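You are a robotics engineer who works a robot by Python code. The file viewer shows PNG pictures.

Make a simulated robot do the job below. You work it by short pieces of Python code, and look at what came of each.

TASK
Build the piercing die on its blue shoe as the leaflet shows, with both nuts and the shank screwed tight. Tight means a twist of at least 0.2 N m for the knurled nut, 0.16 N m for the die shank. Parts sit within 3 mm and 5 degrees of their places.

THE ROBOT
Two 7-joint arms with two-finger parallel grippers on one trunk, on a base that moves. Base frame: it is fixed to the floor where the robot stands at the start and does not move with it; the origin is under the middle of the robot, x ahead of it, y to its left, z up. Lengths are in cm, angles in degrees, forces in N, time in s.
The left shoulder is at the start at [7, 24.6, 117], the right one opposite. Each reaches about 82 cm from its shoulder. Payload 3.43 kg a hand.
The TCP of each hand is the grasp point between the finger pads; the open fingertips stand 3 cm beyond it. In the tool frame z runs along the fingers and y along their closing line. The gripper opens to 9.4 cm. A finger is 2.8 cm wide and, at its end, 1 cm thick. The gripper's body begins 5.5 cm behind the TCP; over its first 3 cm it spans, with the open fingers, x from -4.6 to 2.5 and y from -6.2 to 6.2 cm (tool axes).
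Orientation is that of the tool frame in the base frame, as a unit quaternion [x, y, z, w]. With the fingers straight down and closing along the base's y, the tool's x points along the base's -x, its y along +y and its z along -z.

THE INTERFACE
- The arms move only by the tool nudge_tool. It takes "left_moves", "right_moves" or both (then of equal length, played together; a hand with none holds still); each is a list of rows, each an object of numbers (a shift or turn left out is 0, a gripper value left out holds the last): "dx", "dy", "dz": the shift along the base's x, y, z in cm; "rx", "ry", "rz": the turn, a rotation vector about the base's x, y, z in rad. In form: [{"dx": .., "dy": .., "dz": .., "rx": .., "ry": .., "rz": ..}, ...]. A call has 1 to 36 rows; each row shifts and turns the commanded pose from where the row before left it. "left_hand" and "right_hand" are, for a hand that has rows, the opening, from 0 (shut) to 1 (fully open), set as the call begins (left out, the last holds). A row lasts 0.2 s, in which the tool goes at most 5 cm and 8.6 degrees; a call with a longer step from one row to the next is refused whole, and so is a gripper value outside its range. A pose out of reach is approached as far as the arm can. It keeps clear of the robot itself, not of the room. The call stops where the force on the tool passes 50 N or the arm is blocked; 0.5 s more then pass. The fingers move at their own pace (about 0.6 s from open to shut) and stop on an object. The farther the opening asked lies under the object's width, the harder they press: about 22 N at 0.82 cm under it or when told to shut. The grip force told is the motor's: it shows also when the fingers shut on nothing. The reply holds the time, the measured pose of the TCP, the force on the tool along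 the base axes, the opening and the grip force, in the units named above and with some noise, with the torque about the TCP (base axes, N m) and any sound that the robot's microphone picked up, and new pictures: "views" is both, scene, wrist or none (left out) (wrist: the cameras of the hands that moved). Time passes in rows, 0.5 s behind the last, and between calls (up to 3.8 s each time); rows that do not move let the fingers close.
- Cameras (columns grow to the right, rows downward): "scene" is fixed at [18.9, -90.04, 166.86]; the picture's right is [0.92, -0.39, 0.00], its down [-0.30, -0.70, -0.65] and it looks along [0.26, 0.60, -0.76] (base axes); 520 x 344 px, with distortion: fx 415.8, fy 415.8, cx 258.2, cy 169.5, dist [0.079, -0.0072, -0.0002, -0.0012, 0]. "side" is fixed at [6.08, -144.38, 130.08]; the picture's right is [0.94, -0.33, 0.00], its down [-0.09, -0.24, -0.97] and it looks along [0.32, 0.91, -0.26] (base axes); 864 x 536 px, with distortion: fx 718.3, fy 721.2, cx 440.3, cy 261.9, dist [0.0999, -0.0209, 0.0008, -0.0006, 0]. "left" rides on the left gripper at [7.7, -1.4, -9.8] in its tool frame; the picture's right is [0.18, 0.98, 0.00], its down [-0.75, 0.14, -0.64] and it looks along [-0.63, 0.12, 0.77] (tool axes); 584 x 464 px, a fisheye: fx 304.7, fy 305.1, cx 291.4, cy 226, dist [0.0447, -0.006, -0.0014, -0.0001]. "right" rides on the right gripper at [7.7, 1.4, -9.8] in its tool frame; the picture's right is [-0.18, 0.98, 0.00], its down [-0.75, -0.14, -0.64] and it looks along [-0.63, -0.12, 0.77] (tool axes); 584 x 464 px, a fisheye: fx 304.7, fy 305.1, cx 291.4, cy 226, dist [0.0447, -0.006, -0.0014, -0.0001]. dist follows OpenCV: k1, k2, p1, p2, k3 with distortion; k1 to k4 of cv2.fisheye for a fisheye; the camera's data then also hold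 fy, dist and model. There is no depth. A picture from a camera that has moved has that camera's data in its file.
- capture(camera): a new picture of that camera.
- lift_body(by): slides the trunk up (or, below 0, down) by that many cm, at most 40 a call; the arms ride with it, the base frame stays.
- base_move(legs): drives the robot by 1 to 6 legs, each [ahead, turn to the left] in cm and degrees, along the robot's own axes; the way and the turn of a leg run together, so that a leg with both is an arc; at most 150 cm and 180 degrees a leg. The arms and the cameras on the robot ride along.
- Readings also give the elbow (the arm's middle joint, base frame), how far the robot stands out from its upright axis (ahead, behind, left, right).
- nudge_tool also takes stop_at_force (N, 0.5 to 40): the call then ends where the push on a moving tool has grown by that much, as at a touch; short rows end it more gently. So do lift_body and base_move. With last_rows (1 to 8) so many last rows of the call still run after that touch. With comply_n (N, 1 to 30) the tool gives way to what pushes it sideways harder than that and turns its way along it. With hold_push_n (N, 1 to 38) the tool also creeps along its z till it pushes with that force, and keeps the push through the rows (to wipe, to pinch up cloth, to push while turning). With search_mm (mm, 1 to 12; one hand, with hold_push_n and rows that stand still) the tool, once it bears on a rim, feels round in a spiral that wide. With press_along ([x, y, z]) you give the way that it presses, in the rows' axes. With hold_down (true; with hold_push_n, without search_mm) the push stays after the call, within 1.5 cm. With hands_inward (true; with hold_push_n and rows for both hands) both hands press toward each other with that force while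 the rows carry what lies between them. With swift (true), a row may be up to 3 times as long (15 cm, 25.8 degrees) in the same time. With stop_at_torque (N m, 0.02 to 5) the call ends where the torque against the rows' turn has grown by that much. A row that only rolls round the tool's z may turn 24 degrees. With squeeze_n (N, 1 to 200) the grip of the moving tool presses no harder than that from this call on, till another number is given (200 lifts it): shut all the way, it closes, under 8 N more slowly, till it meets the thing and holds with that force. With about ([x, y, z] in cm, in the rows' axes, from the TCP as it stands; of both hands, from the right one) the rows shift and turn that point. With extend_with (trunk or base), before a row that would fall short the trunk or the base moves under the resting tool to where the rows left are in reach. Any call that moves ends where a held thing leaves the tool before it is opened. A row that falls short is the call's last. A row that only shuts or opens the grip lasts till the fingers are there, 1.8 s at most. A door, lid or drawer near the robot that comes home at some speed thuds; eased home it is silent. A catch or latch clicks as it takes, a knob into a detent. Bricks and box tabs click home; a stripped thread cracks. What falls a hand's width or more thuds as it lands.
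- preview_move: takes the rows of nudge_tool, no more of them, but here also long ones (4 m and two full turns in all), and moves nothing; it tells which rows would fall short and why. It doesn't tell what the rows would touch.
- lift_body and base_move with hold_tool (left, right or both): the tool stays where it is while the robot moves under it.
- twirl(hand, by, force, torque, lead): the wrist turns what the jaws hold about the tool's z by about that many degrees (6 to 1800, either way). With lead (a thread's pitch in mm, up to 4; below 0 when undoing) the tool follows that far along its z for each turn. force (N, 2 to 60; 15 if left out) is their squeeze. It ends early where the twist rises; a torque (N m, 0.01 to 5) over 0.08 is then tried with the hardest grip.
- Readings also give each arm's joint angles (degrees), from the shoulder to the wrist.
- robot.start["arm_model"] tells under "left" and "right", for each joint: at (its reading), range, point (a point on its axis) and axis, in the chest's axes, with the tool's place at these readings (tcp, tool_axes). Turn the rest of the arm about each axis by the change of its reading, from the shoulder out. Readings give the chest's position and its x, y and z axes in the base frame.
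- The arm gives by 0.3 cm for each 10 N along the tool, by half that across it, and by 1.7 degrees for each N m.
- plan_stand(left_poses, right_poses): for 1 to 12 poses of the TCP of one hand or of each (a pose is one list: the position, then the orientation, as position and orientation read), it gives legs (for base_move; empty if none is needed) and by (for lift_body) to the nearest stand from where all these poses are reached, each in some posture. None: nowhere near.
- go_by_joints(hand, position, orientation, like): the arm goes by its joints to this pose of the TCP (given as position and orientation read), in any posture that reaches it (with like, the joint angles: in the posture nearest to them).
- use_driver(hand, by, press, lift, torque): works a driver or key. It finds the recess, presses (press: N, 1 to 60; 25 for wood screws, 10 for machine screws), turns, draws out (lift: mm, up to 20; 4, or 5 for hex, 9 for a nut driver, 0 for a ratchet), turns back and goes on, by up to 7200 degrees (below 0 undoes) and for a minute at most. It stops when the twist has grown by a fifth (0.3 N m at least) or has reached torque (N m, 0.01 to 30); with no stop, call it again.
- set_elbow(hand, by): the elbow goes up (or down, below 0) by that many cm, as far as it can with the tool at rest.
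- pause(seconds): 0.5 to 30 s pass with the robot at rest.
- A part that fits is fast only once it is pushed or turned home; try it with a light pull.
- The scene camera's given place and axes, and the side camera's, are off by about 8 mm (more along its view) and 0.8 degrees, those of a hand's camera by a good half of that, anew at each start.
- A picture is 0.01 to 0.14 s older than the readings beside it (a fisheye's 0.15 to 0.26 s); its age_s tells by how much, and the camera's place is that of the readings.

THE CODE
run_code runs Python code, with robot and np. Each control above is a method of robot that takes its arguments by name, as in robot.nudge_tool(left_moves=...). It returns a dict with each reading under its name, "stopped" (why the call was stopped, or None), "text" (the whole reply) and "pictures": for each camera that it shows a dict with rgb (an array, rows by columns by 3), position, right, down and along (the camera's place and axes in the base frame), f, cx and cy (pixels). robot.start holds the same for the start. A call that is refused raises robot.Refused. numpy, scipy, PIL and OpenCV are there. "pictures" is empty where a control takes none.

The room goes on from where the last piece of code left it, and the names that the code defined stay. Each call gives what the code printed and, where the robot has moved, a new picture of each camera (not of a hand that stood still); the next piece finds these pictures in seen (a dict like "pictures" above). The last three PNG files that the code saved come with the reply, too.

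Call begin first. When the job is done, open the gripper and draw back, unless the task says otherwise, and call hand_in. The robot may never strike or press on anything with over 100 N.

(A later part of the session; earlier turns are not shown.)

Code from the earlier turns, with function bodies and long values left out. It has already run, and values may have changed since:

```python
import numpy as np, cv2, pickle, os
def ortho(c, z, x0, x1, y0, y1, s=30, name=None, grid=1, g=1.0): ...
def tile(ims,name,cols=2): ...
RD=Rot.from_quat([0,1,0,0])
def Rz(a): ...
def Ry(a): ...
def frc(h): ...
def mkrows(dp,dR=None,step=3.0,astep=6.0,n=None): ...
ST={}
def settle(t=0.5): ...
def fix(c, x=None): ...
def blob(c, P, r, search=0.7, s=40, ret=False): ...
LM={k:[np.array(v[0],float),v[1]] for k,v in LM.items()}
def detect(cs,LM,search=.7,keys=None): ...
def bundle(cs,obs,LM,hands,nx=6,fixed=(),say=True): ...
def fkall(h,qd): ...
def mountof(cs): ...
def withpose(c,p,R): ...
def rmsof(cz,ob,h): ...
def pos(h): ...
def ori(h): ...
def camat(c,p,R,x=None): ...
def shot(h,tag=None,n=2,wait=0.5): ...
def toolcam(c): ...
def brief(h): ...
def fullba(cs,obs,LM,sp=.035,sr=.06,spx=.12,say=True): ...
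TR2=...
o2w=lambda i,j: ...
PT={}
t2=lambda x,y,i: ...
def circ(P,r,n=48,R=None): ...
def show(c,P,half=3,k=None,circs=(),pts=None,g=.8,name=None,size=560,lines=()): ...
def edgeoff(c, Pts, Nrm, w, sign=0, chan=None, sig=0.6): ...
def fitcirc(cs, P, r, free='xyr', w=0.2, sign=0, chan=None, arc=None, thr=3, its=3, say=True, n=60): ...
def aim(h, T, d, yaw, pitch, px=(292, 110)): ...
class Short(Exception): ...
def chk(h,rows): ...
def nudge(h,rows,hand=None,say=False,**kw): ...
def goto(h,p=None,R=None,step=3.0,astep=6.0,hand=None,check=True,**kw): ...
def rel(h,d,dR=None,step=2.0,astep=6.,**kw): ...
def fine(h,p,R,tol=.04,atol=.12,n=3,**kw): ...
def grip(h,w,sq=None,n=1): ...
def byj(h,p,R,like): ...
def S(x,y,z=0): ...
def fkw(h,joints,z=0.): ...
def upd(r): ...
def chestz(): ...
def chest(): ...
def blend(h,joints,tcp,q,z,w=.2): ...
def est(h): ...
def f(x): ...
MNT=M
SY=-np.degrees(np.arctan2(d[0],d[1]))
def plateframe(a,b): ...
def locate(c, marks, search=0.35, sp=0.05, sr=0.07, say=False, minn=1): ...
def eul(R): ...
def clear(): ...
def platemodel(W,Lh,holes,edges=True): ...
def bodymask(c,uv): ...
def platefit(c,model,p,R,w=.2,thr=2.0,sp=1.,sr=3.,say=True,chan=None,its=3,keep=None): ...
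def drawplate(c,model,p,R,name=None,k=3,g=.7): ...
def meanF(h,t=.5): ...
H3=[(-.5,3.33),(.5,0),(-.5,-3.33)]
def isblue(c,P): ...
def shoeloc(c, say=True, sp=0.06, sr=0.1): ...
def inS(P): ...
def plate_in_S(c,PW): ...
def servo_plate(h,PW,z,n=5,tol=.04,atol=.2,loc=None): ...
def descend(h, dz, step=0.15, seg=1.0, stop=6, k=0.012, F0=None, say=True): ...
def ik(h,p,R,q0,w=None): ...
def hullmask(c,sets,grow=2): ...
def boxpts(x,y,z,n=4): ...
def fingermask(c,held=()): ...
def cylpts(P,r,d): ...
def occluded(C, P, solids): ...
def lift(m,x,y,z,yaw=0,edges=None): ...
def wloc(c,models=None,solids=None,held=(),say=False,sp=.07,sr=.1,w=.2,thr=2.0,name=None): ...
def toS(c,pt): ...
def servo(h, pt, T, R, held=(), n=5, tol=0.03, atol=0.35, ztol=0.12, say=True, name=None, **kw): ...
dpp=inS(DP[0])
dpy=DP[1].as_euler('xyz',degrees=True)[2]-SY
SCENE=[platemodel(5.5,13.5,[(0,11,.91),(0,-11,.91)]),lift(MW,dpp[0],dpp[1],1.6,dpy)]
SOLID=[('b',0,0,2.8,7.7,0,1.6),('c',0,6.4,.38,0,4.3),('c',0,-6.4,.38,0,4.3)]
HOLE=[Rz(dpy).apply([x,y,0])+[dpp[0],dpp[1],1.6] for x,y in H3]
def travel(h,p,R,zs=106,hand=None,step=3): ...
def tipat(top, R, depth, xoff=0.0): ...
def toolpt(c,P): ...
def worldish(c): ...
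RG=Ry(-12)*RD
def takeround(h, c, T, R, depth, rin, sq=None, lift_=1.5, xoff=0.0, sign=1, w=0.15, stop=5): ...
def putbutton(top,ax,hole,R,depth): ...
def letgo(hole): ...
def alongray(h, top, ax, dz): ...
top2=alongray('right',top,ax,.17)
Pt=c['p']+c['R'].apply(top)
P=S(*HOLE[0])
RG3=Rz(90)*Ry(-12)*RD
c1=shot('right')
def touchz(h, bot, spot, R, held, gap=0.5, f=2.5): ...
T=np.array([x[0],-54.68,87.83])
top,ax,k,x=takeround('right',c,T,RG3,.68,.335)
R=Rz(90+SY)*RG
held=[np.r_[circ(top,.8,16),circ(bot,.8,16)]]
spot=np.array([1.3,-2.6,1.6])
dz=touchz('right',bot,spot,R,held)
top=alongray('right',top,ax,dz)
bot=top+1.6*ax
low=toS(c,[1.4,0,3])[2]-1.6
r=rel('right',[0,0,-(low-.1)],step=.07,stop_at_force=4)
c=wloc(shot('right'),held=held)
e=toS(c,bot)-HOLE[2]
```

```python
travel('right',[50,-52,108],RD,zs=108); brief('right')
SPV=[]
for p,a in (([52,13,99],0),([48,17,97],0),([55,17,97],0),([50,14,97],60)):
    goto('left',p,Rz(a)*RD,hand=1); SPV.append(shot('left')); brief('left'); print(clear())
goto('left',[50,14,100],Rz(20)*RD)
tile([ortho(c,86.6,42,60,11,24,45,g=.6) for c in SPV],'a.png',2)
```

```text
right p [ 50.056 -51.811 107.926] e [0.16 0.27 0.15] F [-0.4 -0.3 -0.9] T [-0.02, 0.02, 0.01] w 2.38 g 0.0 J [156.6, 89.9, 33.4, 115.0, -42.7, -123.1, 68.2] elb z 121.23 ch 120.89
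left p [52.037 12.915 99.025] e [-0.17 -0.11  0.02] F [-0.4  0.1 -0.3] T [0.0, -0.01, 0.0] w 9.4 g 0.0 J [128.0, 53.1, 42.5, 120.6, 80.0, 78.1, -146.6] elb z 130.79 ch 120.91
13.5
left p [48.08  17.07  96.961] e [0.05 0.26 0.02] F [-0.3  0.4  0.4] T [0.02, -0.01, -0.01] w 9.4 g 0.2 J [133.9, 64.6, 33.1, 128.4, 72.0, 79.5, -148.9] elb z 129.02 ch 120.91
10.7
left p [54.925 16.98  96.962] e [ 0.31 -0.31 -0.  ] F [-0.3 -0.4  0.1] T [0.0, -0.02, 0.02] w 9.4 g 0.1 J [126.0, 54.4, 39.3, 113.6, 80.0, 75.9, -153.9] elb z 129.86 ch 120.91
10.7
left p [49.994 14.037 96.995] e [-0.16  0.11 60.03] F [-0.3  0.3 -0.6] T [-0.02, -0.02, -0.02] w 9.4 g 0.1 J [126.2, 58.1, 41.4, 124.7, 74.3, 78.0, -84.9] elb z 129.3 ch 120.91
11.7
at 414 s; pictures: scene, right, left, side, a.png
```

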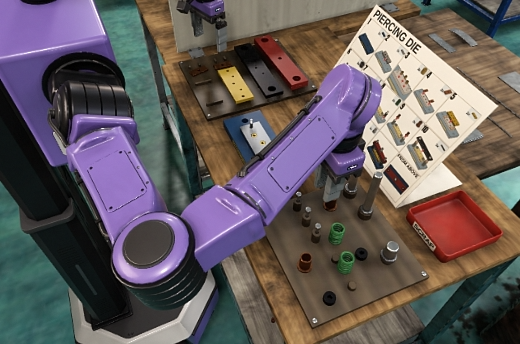

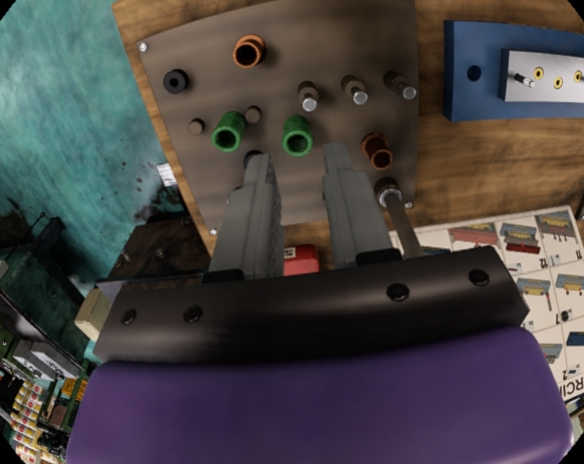

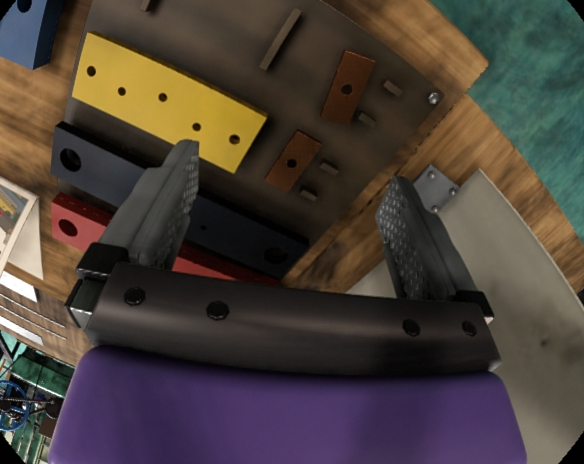

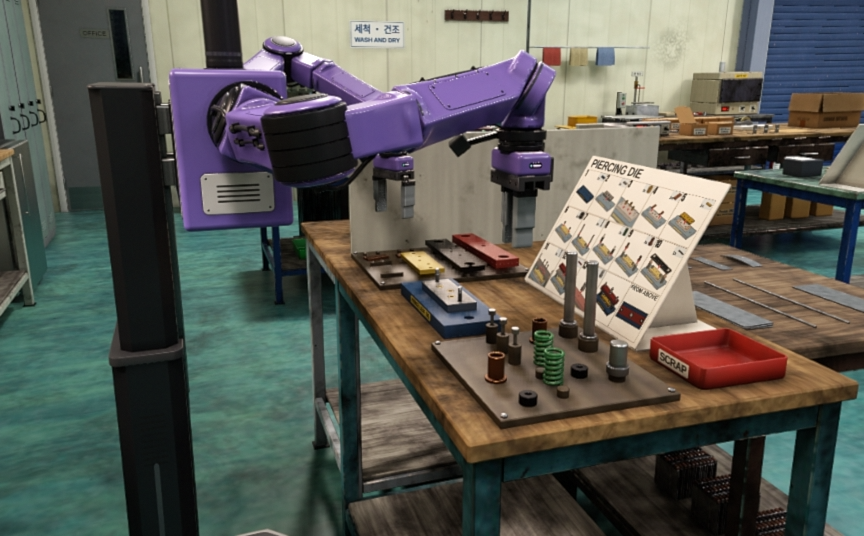

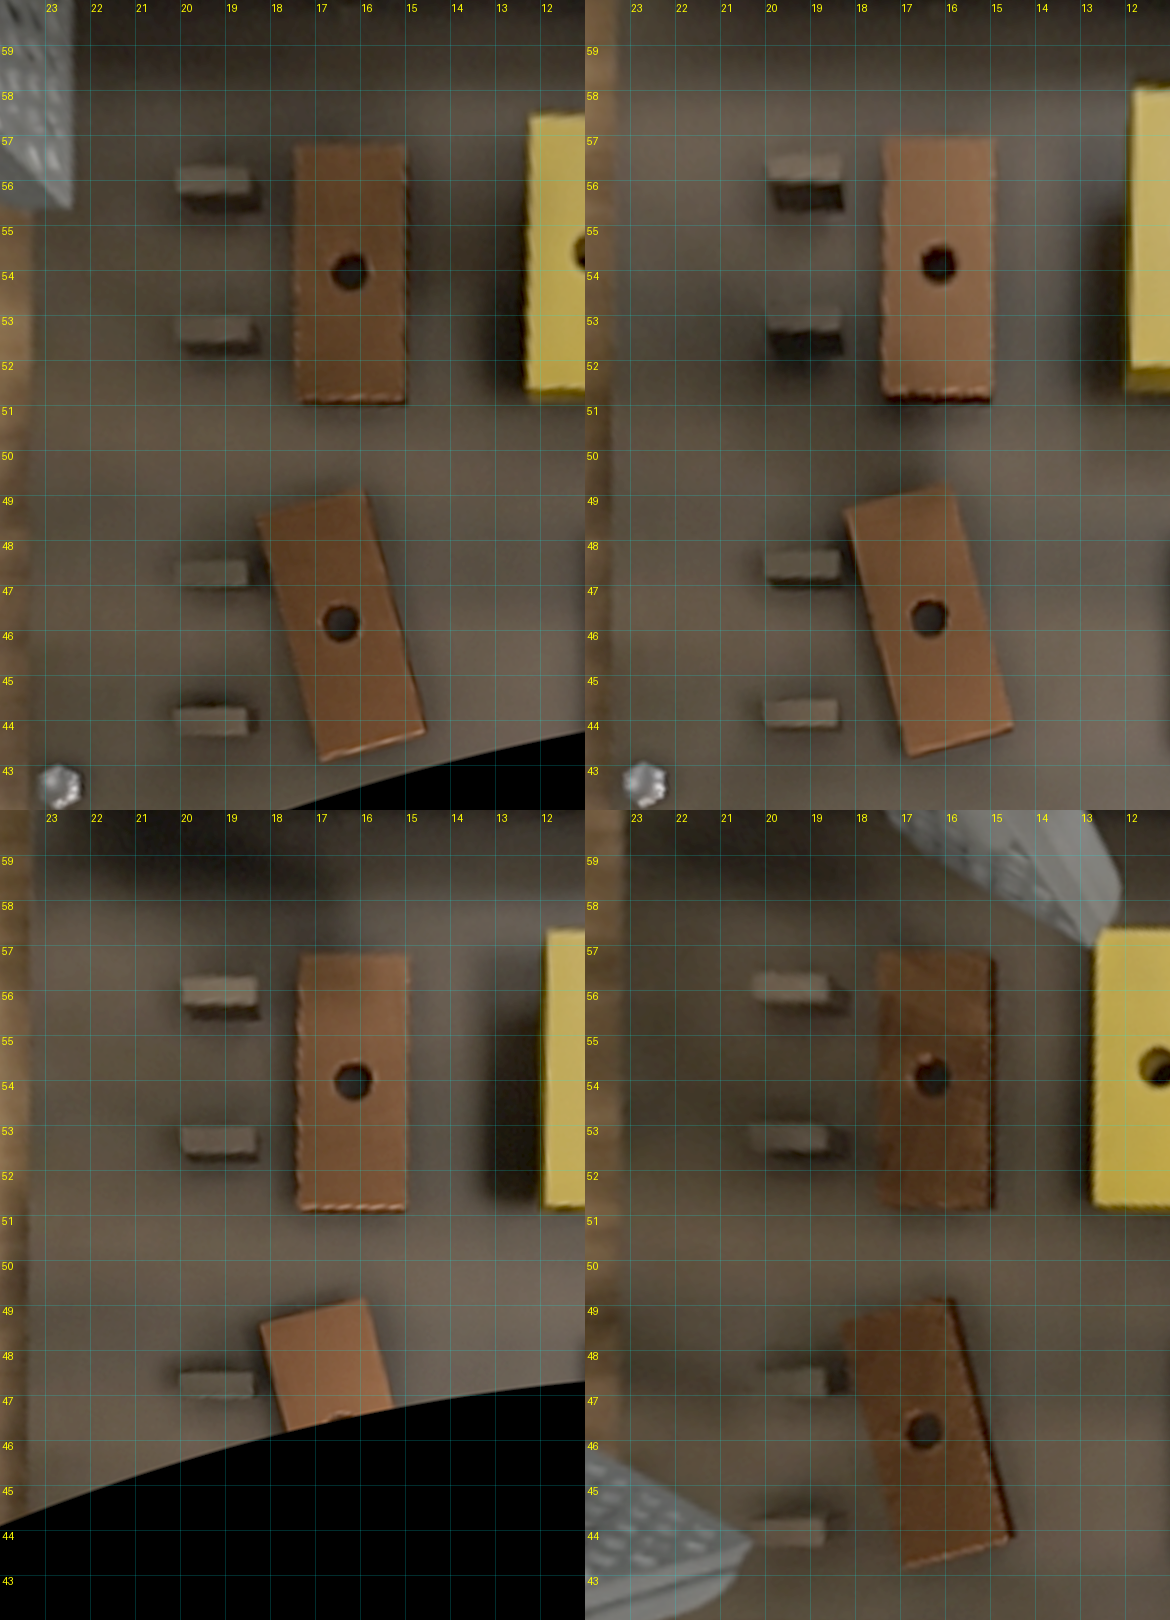

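```python
MSP=platemodel(2.8,1.2,[(0,0,.42)])
SPC={}
for k,P,a,vs in (('A',[53.95,16.2,86.65],-.5,(0,1,2,3)),('B',[46.2,16.4,86.65],14.5,(0,1,3))):
    x=fitcirc([SPV[i] for i in vs],P,.42,'xyzr',.15,1,thr=1.5)
    ys=[platefit(SPV[i],MSP,x[:3],Rz(a),thr=1.2,sp=.1,sr=1.)[1].as_euler('xyz',degrees=True)[2] for i in vs]
    SPC[k]=(x[:3],np.median(ys))
print(SPC)
r=upd(robot.set_elbow(hand='left',by=5)); brief('left'); print(clear())
P,a=SPC['A']; R=Rz(90+a)*RD
goto('left',P+[0,0,9],R,hand=6.4/9.4); fine('left',P+[0,0,5.2],R,step=1); brief('left'); print(clear())
c=shot('left'); p,Rp=platefit(c,MSP,P,Rz(a),thr=1.2,sp=.1,sr=1.); drawplate(c,MSP,p,Rp,'a.png',k=5)
```

```text
circle [53.84  16.136 86.997  0.419] n 234 mad 0.024
   plate [53.794 16.161 86.959] [ 0.14  0.37 -0.35] n 74 mad px 0.11 bias [-0.009 -0.002]
   plate [53.85  16.137 86.978] [ 0.55  0.18 -0.52] n 74 mad px 0.19 bias [-0.006 -0.005]
   plate [53.854 16.144 86.956] [-0.34  0.85 -0.28] n 74 mad px 0.12 bias [ 0.003 -0.005]
   plate [53.918 16.104 86.965] [-0.13  1.    0.31] n 72 mad px 0.20 bias [-0.012 -0.002]
   circle [46.193 16.357 86.815  0.415] n 180 mad 0.016
   plate [46.126 16.378 86.823] [ 0.03  1.01 14.8 ] n 74 mad px 0.15 bias [-0.001 -0.004]
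   plate [46.202 16.349 86.816] [ 0.17  0.54 14.57] n 74 mad px 0.17 bias [0.002 0.006]
   plate [46.215 16.295 86.959] [-0.01  0.81 14.98] n 72 mad px 0.11 bias [-0.016  0.002]
{'A': (array([53.84 , 16.136, 86.997]), np.float64(-0.317023616997094)), 'B': (array([46.193, 16.357, 86.815]), np.float64(14.798525537309702))}
left p [49.999 13.952 99.99 ] e [-0.19 -0.08 19.87] F [ 0.5 -0.6 -0.5] T [-0.02, -0.03, 0.0] w 9.4 g 0.2 J [142.2, 49.1, 28.3, 125.4, 89.3, 69.6, -126.1] elb z 135.04 ch 120.94
15.6
left p [53.898 16.138 92.199] e [-0.09 -0.08 89.63] F [ 0.  -1.1  0.5] T [0.04, 0.0, -0.01] w 6.42 g 0.0 J [126.5, 45.6, 28.8, 113.8, 87.0, 60.0, -56.7] elb z 131.81 ch 121.08
10.7
   plate [53.935 16.129 86.77 ] [0.52 2.89 1.12] n 73 mad px 0.16 bias [0.002 0.003]
at 422 s; pictures: scene, left, side, a.png
```

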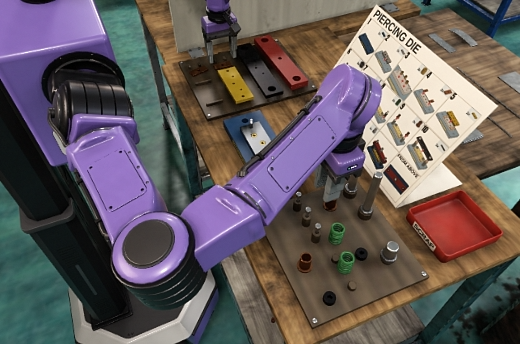

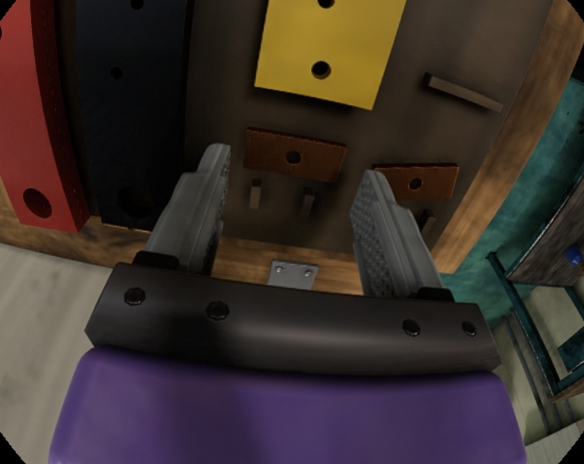

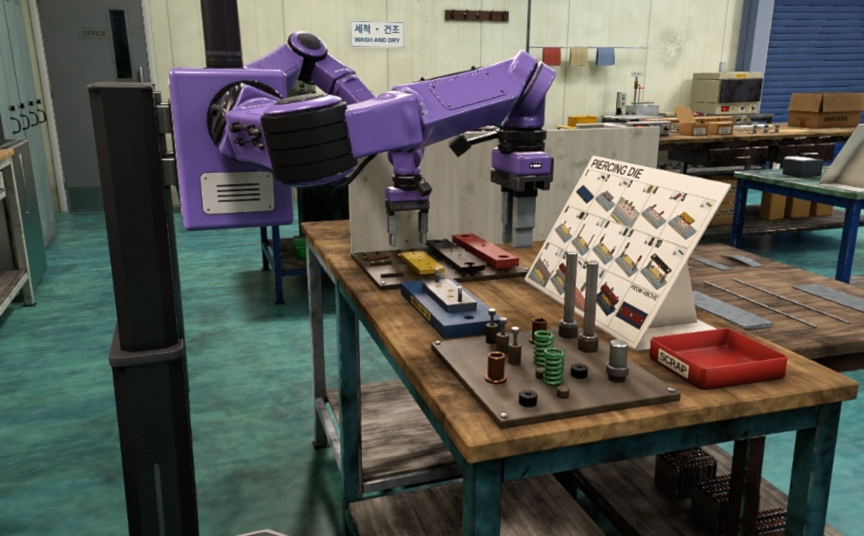

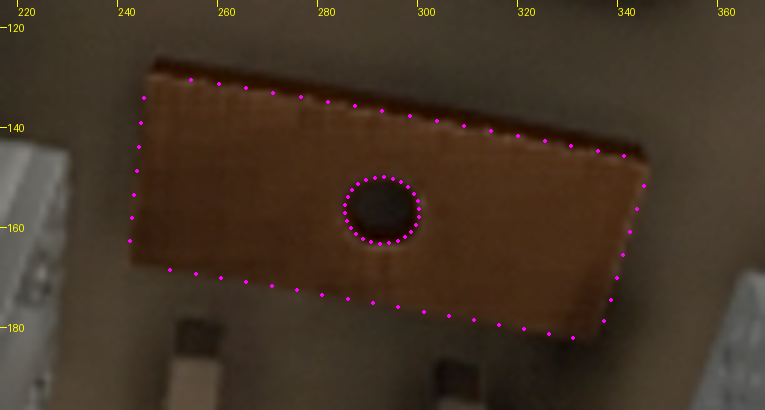

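```python
tgt=np.array([53.92,16.13,90.0])
rel('left',tgt-c['p'],Rz(90)*RD*c['R'].inv(),step=.5,stop_at_force=4); brief('left')
r=rel('left',[0,0,-1.2],step=.06,stop_at_force=2.5); print(meanF('left')); brief('left')
c=shot('left'); mk=[tuple(LM[k]) for k in LM if k[0] in 'y']
c=locate(c,mk,say=True); print('tips',c['p'][2]-3)
tc=toolcam(c); pp,RR=platefit(tc,MSP,[0,0,2.45],(Rz(90)*RD).inv(),w=.3,thr=1.2,sr=1); drawplate(tc,MSP,pp,RR,'a.png',k=5)
```

```text
left p [53.882 16.087 89.93 ] e [ 0.14  0.26 90.09] F [-0.8 -0.4  0.7] T [0.0, 0.02, 0.02] w 6.42 g 0.1 J [122.5, 44.8, 29.2, 112.2, 86.1, 57.2, -54.7] elb z 130.39 ch 121.08
   >> stopped in row 18 (left hand): the force on the tool changed by as much as was asked; the commanded pose now lies on the row's line, as far along as the tool got
[1.  0.6 0.3]
left p [53.834 16.13  89.2  ] e [ 0.09  0.18 90.2 ] F [1.  0.6 0.3] T [0.0, -0.02, 0.05] w 6.4 g 0.1 J [121.3, 44.5, 29.2, 111.7, 85.6, 56.3, -53.9] elb z 130.16 ch 121.07
   locate n 1 corr [ 0.036  0.054  0.005  0.001 -0.001  0.006] px 0.009
tips 86.20727165022566
   plate [-0.017 -0.077  2.417] [-179.15   -0.13  -89.48] n 74 mad px 0.23 bias [0.008 0.003]
at 428 s; pictures: scene, left, side, a.png
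```

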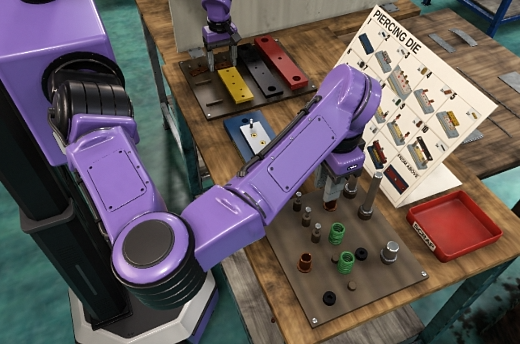

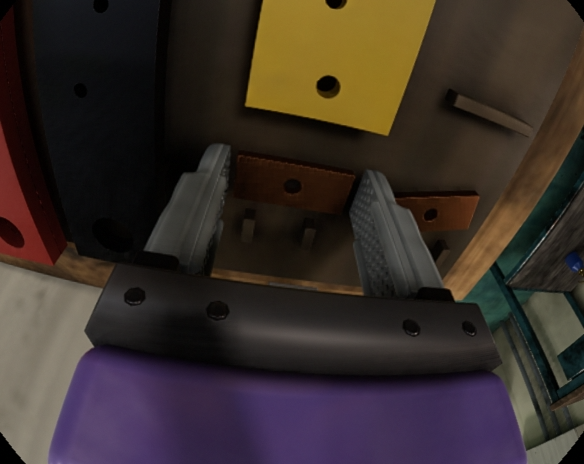

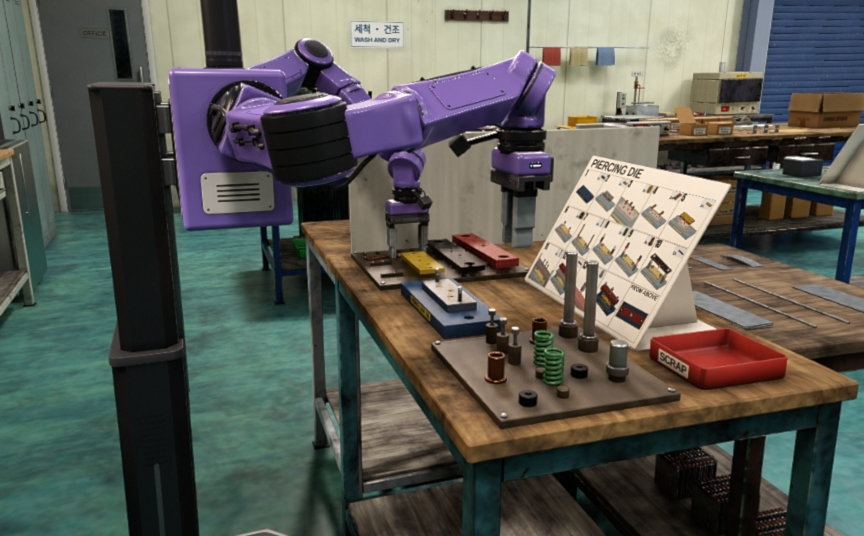

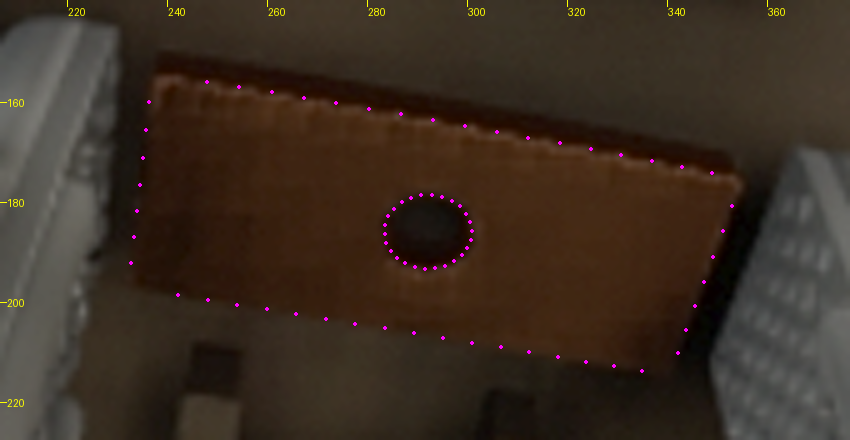

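```python
rel('left',[0,0,.13],step=.13); brief('left')
grip('left',0); brief('left')
rel('left',[0,0,2],step=.4); print(meanF('left')); brief('left')
c=shot('left'); tc=toolcam(c); pp,RR=platefit(tc,MSP,[0,0,2.55],(Rz(90)*RD).inv(),w=.25,thr=1.2,sr=1); drawplate(tc,MSP,pp,RR,'a.png',k=5)
```

```text
left p [53.87  16.129 89.291] e [ 0.1   0.2  90.12] F [ 0.  -0.1  0.6] T [0.01, -0.01, 0.01] w 6.42 g 0.0 J [121.4, 44.5, 29.2, 111.7, 85.7, 56.4, -54.1] elb z 130.16 ch 121.07
left p [53.872 16.129 89.296] e [ 0.11  0.18 90.12] F [-0.8 -0.1 -0.4] T [0.02, 0.01, -0.01] w 5.57 g 22.1 J [121.4, 44.5, 29.2, 111.7, 85.7, 56.4, -54.1] elb z 130.16 ch 121.08
[-0.4  0.   0. ]
left p [53.842 16.163 91.256] e [ 0.1   0.22 90.19] F [-0.4  0.   0. ] T [-0.01, 0.03, 0.0] w 5.57 g 22.1 J [124.7, 45.6, 29.1, 113.1, 86.6, 59.0, -55.8] elb z 130.95 ch 121.07
   plate [-0.016  0.004  2.483] [-178.86   -0.55  -89.98] n 72 mad px 0.19 bias [-0.003 -0.001]
at 432 s; pictures: scene, left, side, a.png
```

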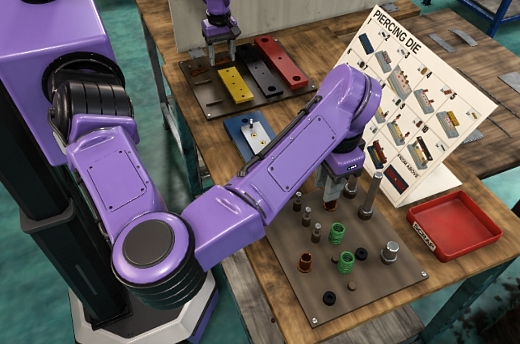

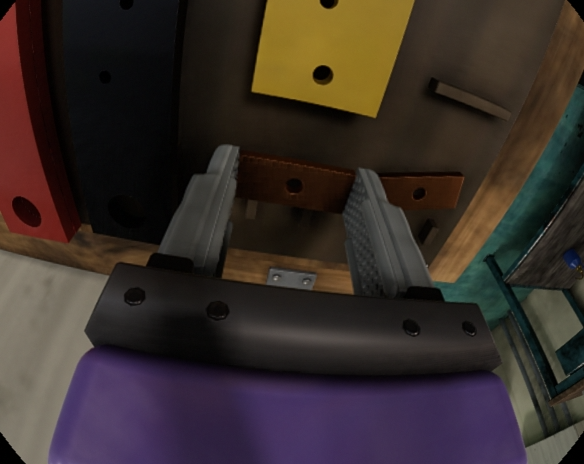

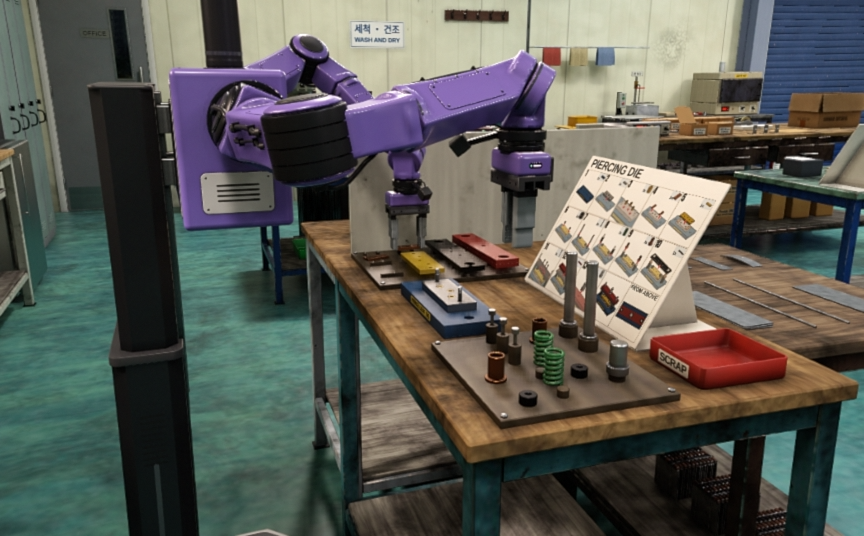

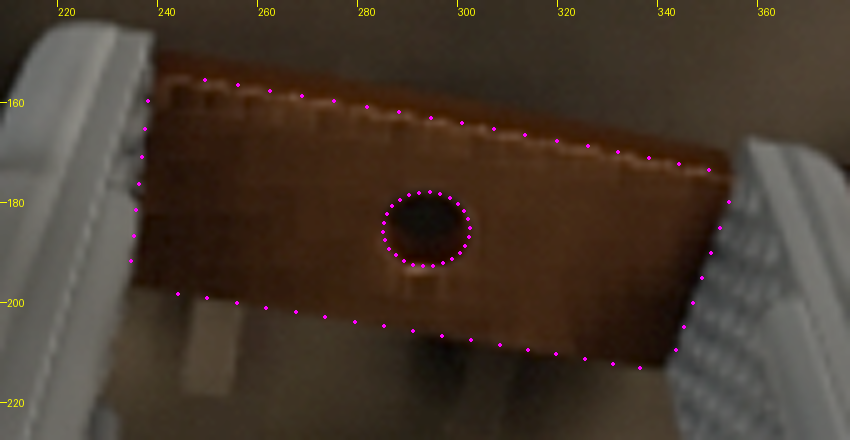

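```python
def putspacer(top,y,th=.5):
    R=Rz(90+SY)*RD; bot=top+[0,0,th]; held=[boxpts((-1.35,1.35),(-2.9,2.9),(top[2]-.05,top[2]+th+.05))]
    T=np.array([0,y,4.3])
    travel('left',S(*(T+[0,0,.6]))-R.apply(bot),R,zs=99)
    c,e=servo('left',bot,T+[0,0,.2],R,held,tol=.035,name='b.png'); brief('left')
    Pt=c['p']+c['R'].apply(top); show(c,Pt,1.3,circs=[(Pt,.42),(S(*T),.31)],name='a.png',size=600,g=.55)
    r=rel('left',[0,0,-(.2+e[2]+.7)],step=.07,stop_at_force=3); print(meanF('left'))
    c=wloc(shot('left'),held=held); e=toS(c,bot)-T; print(e)
    return r,e,bot,held
SCENE[1]=lift(platemodel(2.8,7.7,[(x,y,.335) for x,y in H3[:0]]+[(0,0,.001)]),dpp[0],dpp[1],1.6,dpy)
m=SCENE[1][2]<0; SCENE[1]=tuple(a[m] for a in SCENE[1])
top=np.array([-.04,0,2.53])
r,e,bot,held=putspacer(top,6.4)
```

```text
err [-0.035 -0.011  0.385] ang [0.02 0.24 0.32] n 152 mad 0.10 corr [ 0.026 -0.021 -0.004]
   err [0.117 0.038 0.058] ang [ 0.52  0.04 -0.16] n 157 mad 0.09 corr [-0.022 -0.027 -0.017]
   err [-0.048 -0.045 -0.035] ang [-0.19 -0.29 -0.13] n 160 mad 0.09 corr [ 0.042  0.019 -0.007]
   err [-0.027  0.046  0.003] ang [-0.02  0.2   0.31] n 156 mad 0.09 corr [-0.006 -0.013  0.031]
   err [ 0.025 -0.011  0.009] ang [-0.06  0.18 -0.14] n 159 mad 0.09 corr [ 0.008  0.014 -0.019]
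left p [ 50.46  -15.591  95.132] e [-0.27 -0.05 89.67] F [ 0.4 -0.8 -0.2] T [0.0, -0.02, -0.04] w 5.57 g 22.0 J [114.3, -0.3, 56.0, 95.6, 97.0, 66.5, -27.9] elb z 131.38 ch 121.09
[ 0.   0.4 -1. ]
[ 0.042 -0.03  -0.74 ]
at 449 s; pictures: scene, left, side, b.png, a.png
```

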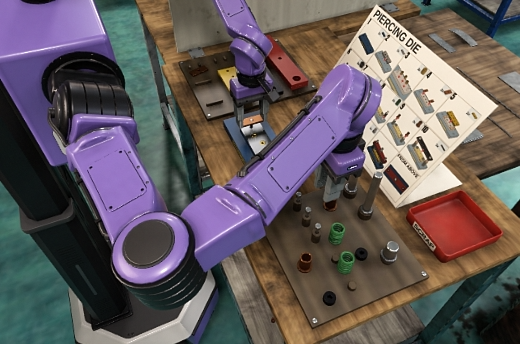

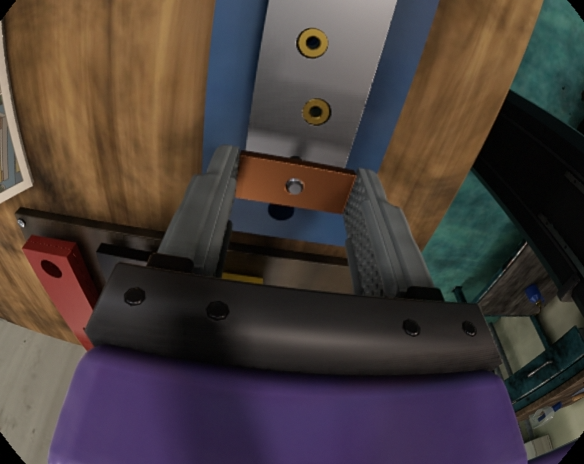

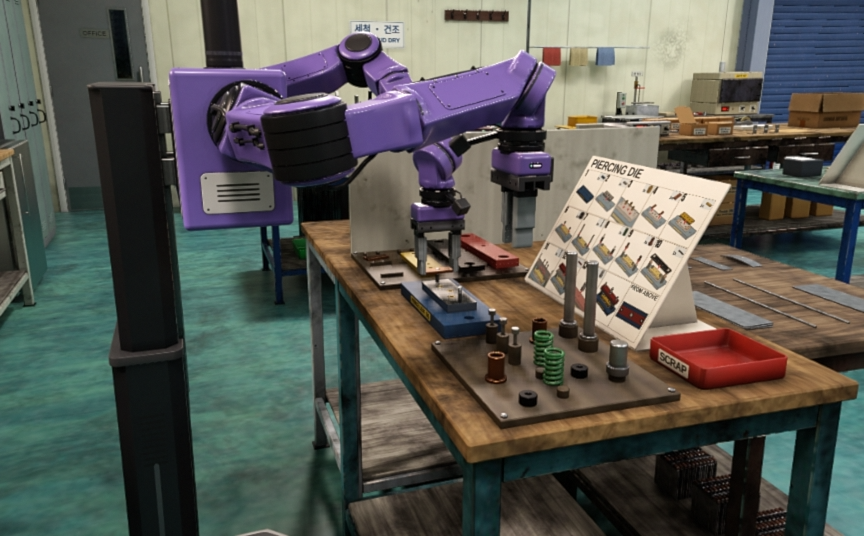

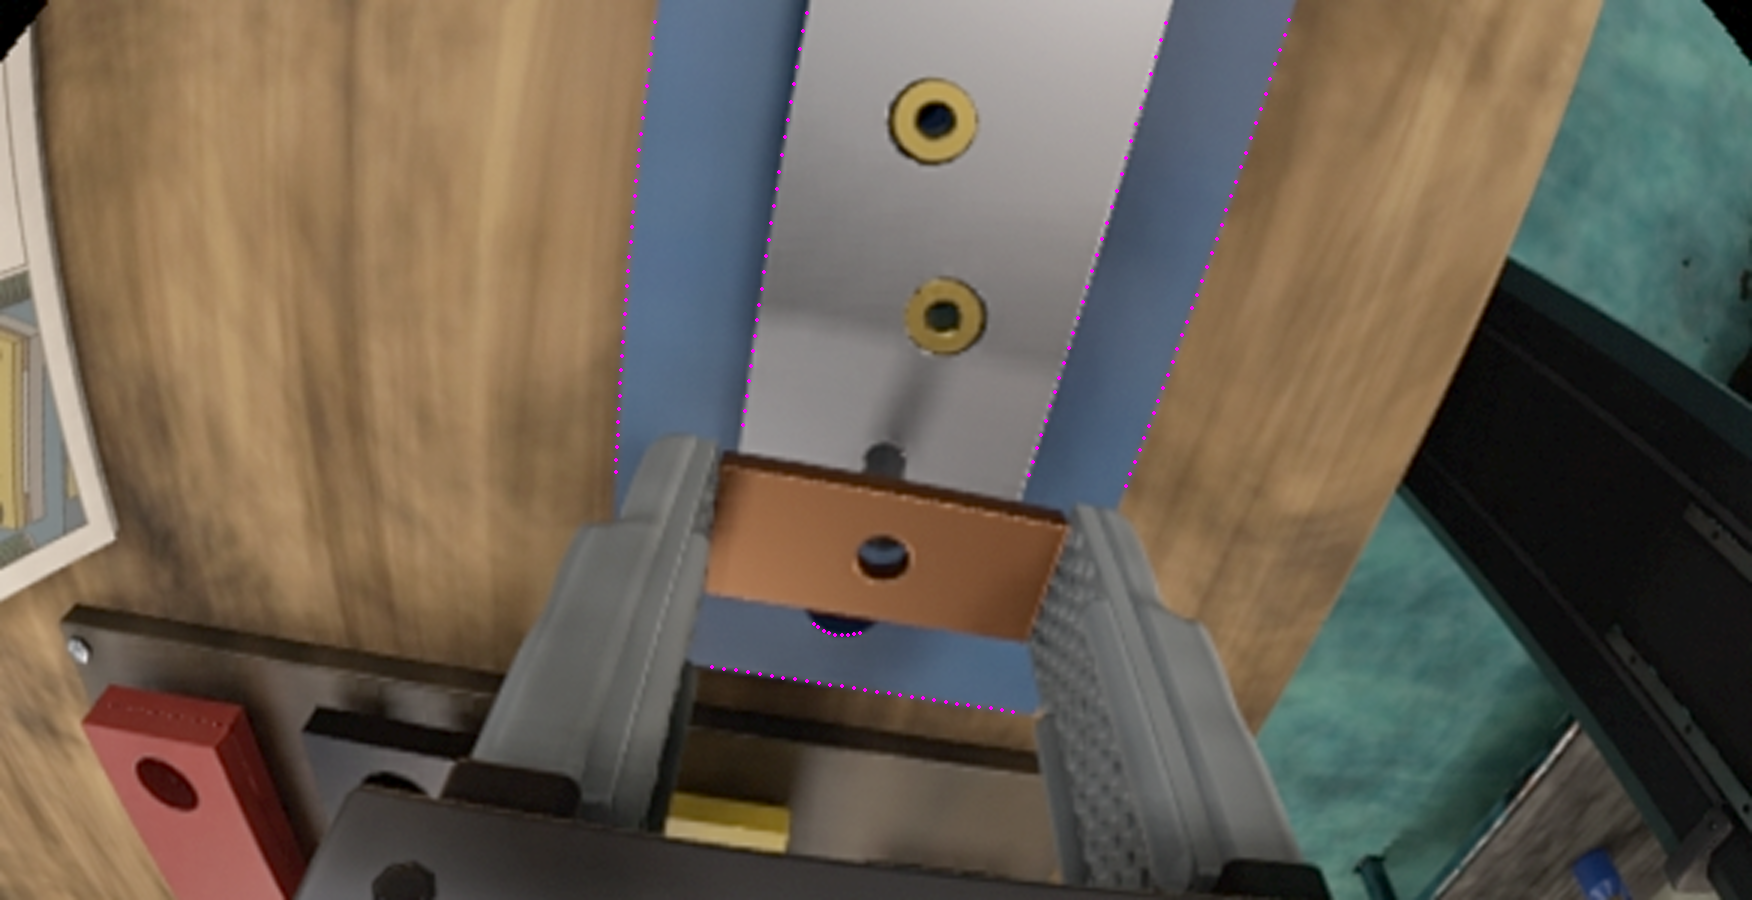

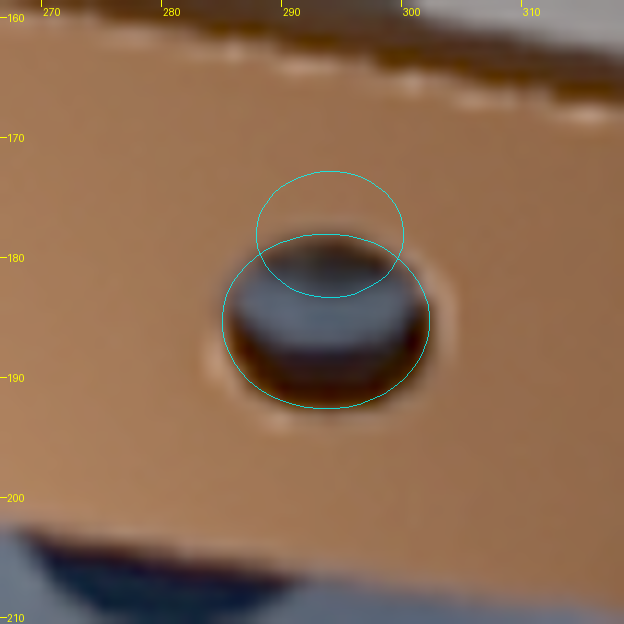

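```python
def seatspacer(y,bot,held):
    r=descend('left',2.3,step=.12,stop=3); print(meanF('left'))
    c=wloc(shot('left'),held=held); e=toS(c,bot); print('bottom',e, eul(c['R']))
    assert abs(e[2]-1.6)<.2
    grip('left',6.6); rel('left',[0,0,4],step=1)
    c=wloc(shot('left'),solids=SOLID+[('b',0,y,2.8,1.2,1.6,2.1)]); p,R=platefit(c,platemodel(2.8,1.2,[(0,0,.42)]),S(0,y,2.1),Rz(SY),thr=1.2,sp=.1,sr=2); print(inS(p))
    drawplate(c,MSP,p,R,'a.png',k=5)
seatspacer(6.4,bot,held)
SOLID.append(('b',0,6.4,2.8,1.2,1.6,2.1))
P,a=SPC['B']; P[2]=86.75; R=Rz(90+a)*RD
travel('left',P+[0,0,9],R,zs=100,hand=6.4/9.4); print(clear()); fine('left',P+[0,0,5.2],R,step=1); brief('left'); print(clear())
c=shot('left'); p,Rp=platefit(c,MSP,P,Rz(a),thr=1.2,sp=.1,sr=1.); drawplate(c,MSP,p,Rp,'b.png',k=5)
```

```text
>> stopped in row 7 (left hand): the force on the tool changed by as much as was asked; the commanded pose now lies on the row's line, as far along as the tool got
   z 93.70 F [-0.3  1.4 -1.3] T [0.05, 0.01, -0.03]
[-0.9  1.2 -2.1]
bottom [0.025 6.383 3.155] [-0.11 -0.09 89.79]
Traceback (most recent call last):
  File "code56", line 9, in <module>
    seatspacer(6.4,bot,held)
    ~~~~~~~~~~^^^^^^^^^^^^^^
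  File "code56", line 5, in seatspacer
    assert abs(e[2]-1.6)<.2
           ^^^^^^^^^^^^^^^^
AssertionError
at 451 s; pictures: scene, left, side
```

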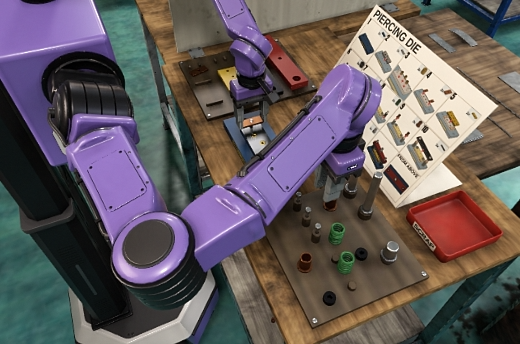

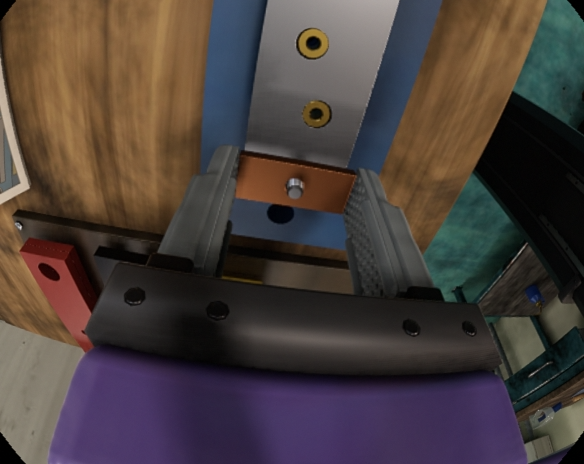

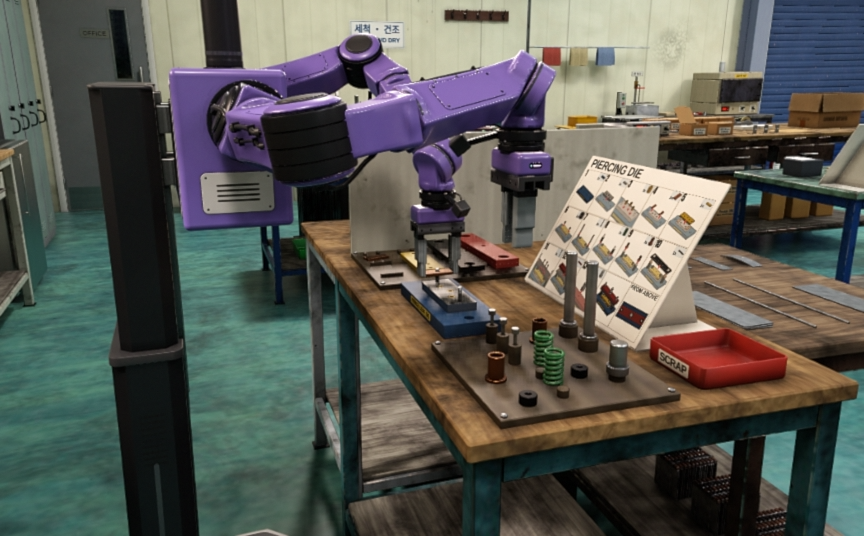

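```python
def slide(h,dz,stop=4,tries=6,k=.035,step=.1,Fz0=0.):
    # go down by dz; at a snag, ease off the sideways force and try again
    z1=pos(h)[2]-dz; n=0; zlast=None
    while pos(h)[2]>z1+.05:
        F=meanF(h); lat=np.where(np.abs(F[:2])>.7,np.clip(F[:2]*k,-.08,.08),0)
        r=nudge(h,mkrows([lat[0],lat[1],0],n=1)+mkrows([0,0,-min(1.0,pos(h)[2]-z1)],step=step),stop_at_force=stop)
        print('   z %.2f'%pos(h)[2],'lat',lat,'F',frc(h),'T',ST[h+'_wrist_torque'])
        if r['stopped']:
            n+=1
            if n>=tries or (pos(h)[2]<z1+.45): break
    return r
r=slide('left',1.555+.3,tries=3); print(meanF('left'))
c=wloc(shot('left'),held=held); e=toS(c,bot); print('bottom',e, eul(c['R']))
```

```text
z 92.87 lat [-0.032  0.   ] F [ 0.7 -0.6 -0.8] T [0.0, 0.0, -0.01]
   >> stopped in row 11 (left hand): the force on the tool changed by as much as was asked; the commanded pose now lies on the row's line, as far along as the tool got
   z 92.19 lat [0.032 0.   ] F [ 0.   0.2 -0.6] T [-0.01, 0.03, 0.04]
[-1.   0.6 -0.3]
bottom [0.015 6.39  1.596] [-0.11 -0.01 89.8 ]
at 459 s; pictures: scene, left, side
```

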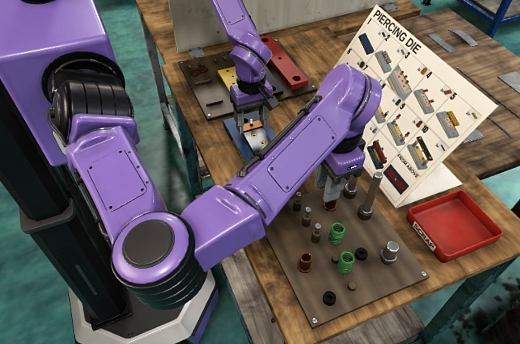

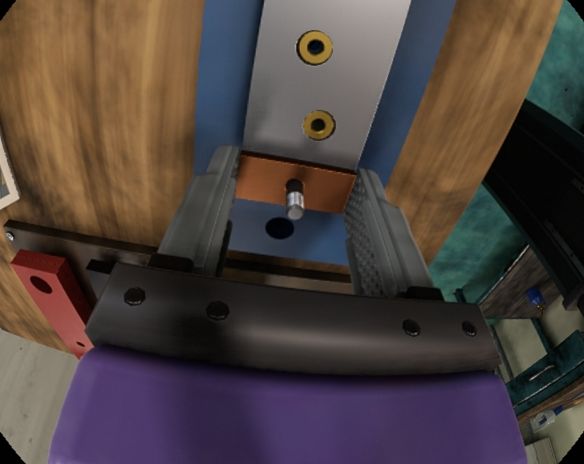

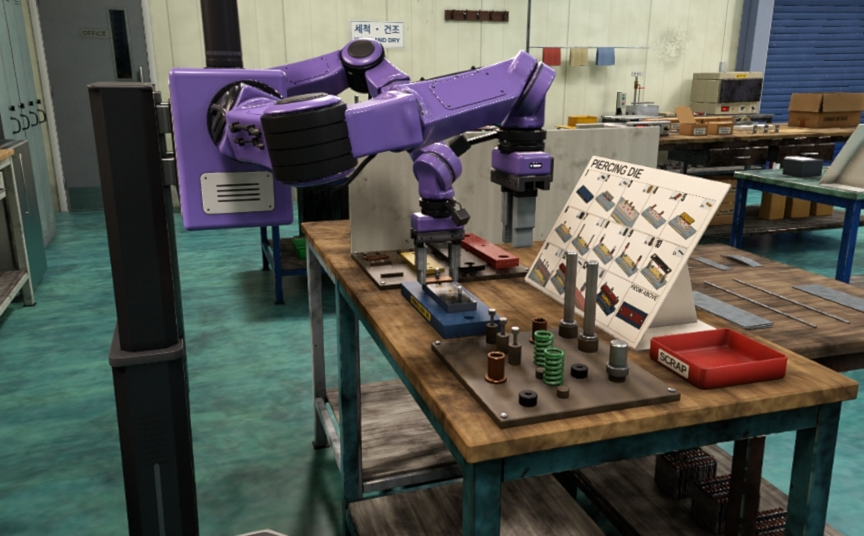

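```python
def relspacer(y):
    grip('left',6.6); rel('left',[0,0,4],step=1)
    c=wloc(shot('left'),solids=SOLID+[('b',0,y,2.8,1.2,1.6,2.1)]); p,R=platefit(c,MSP,S(0,y,2.1),Rz(SY),thr=1.2,sp=.1,sr=2,keep=lambda P,g:g<0); print(inS(p))
    drawplate(c,MSP,p,R,'a.png',k=5)
relspacer(6.4)
SOLID.append(('b',0,6.4,2.8,1.2,1.6,2.1))
P,a=SPC['B']; P[2]=86.75; R=Rz(90+a)*RD
travel('left',P+[0,0,9],R,zs=100,hand=6.4/9.4); print(clear()); fine('left',P+[0,0,5.2],R,step=1); brief('left'); print(clear())
c=shot('left'); p,Rp=platefit(c,MSP,P,Rz(a),thr=1.2,sp=.1,sr=1.); drawplate(c,MSP,p,Rp,'b.png',k=5)
```

```text
plate [ 50.446 -15.553  89.724] [ 0.41  0.1  -0.41] n 46 mad px 0.15 bias [0.    0.004]
[-0.006  6.37   2.149]
12.4
left p [46.185 16.436 91.92 ] e [ -0.    -0.02 105.26] F [-0.3 -0.3  0.6] T [-0.03, -0.03, -0.03] w 6.37 g 0.1 J [134.5, 54.6, 21.0, 130.0, 74.6, 61.0, -31.4] elb z 131.45 ch 121.08
10.7
   plate [46.144 16.34  86.81 ] [ 0.93 -3.43 12.82] n 73 mad px 0.16 bias [-0.003  0.003]
at 471 s; pictures: scene, left, side, a.png, b.png
```

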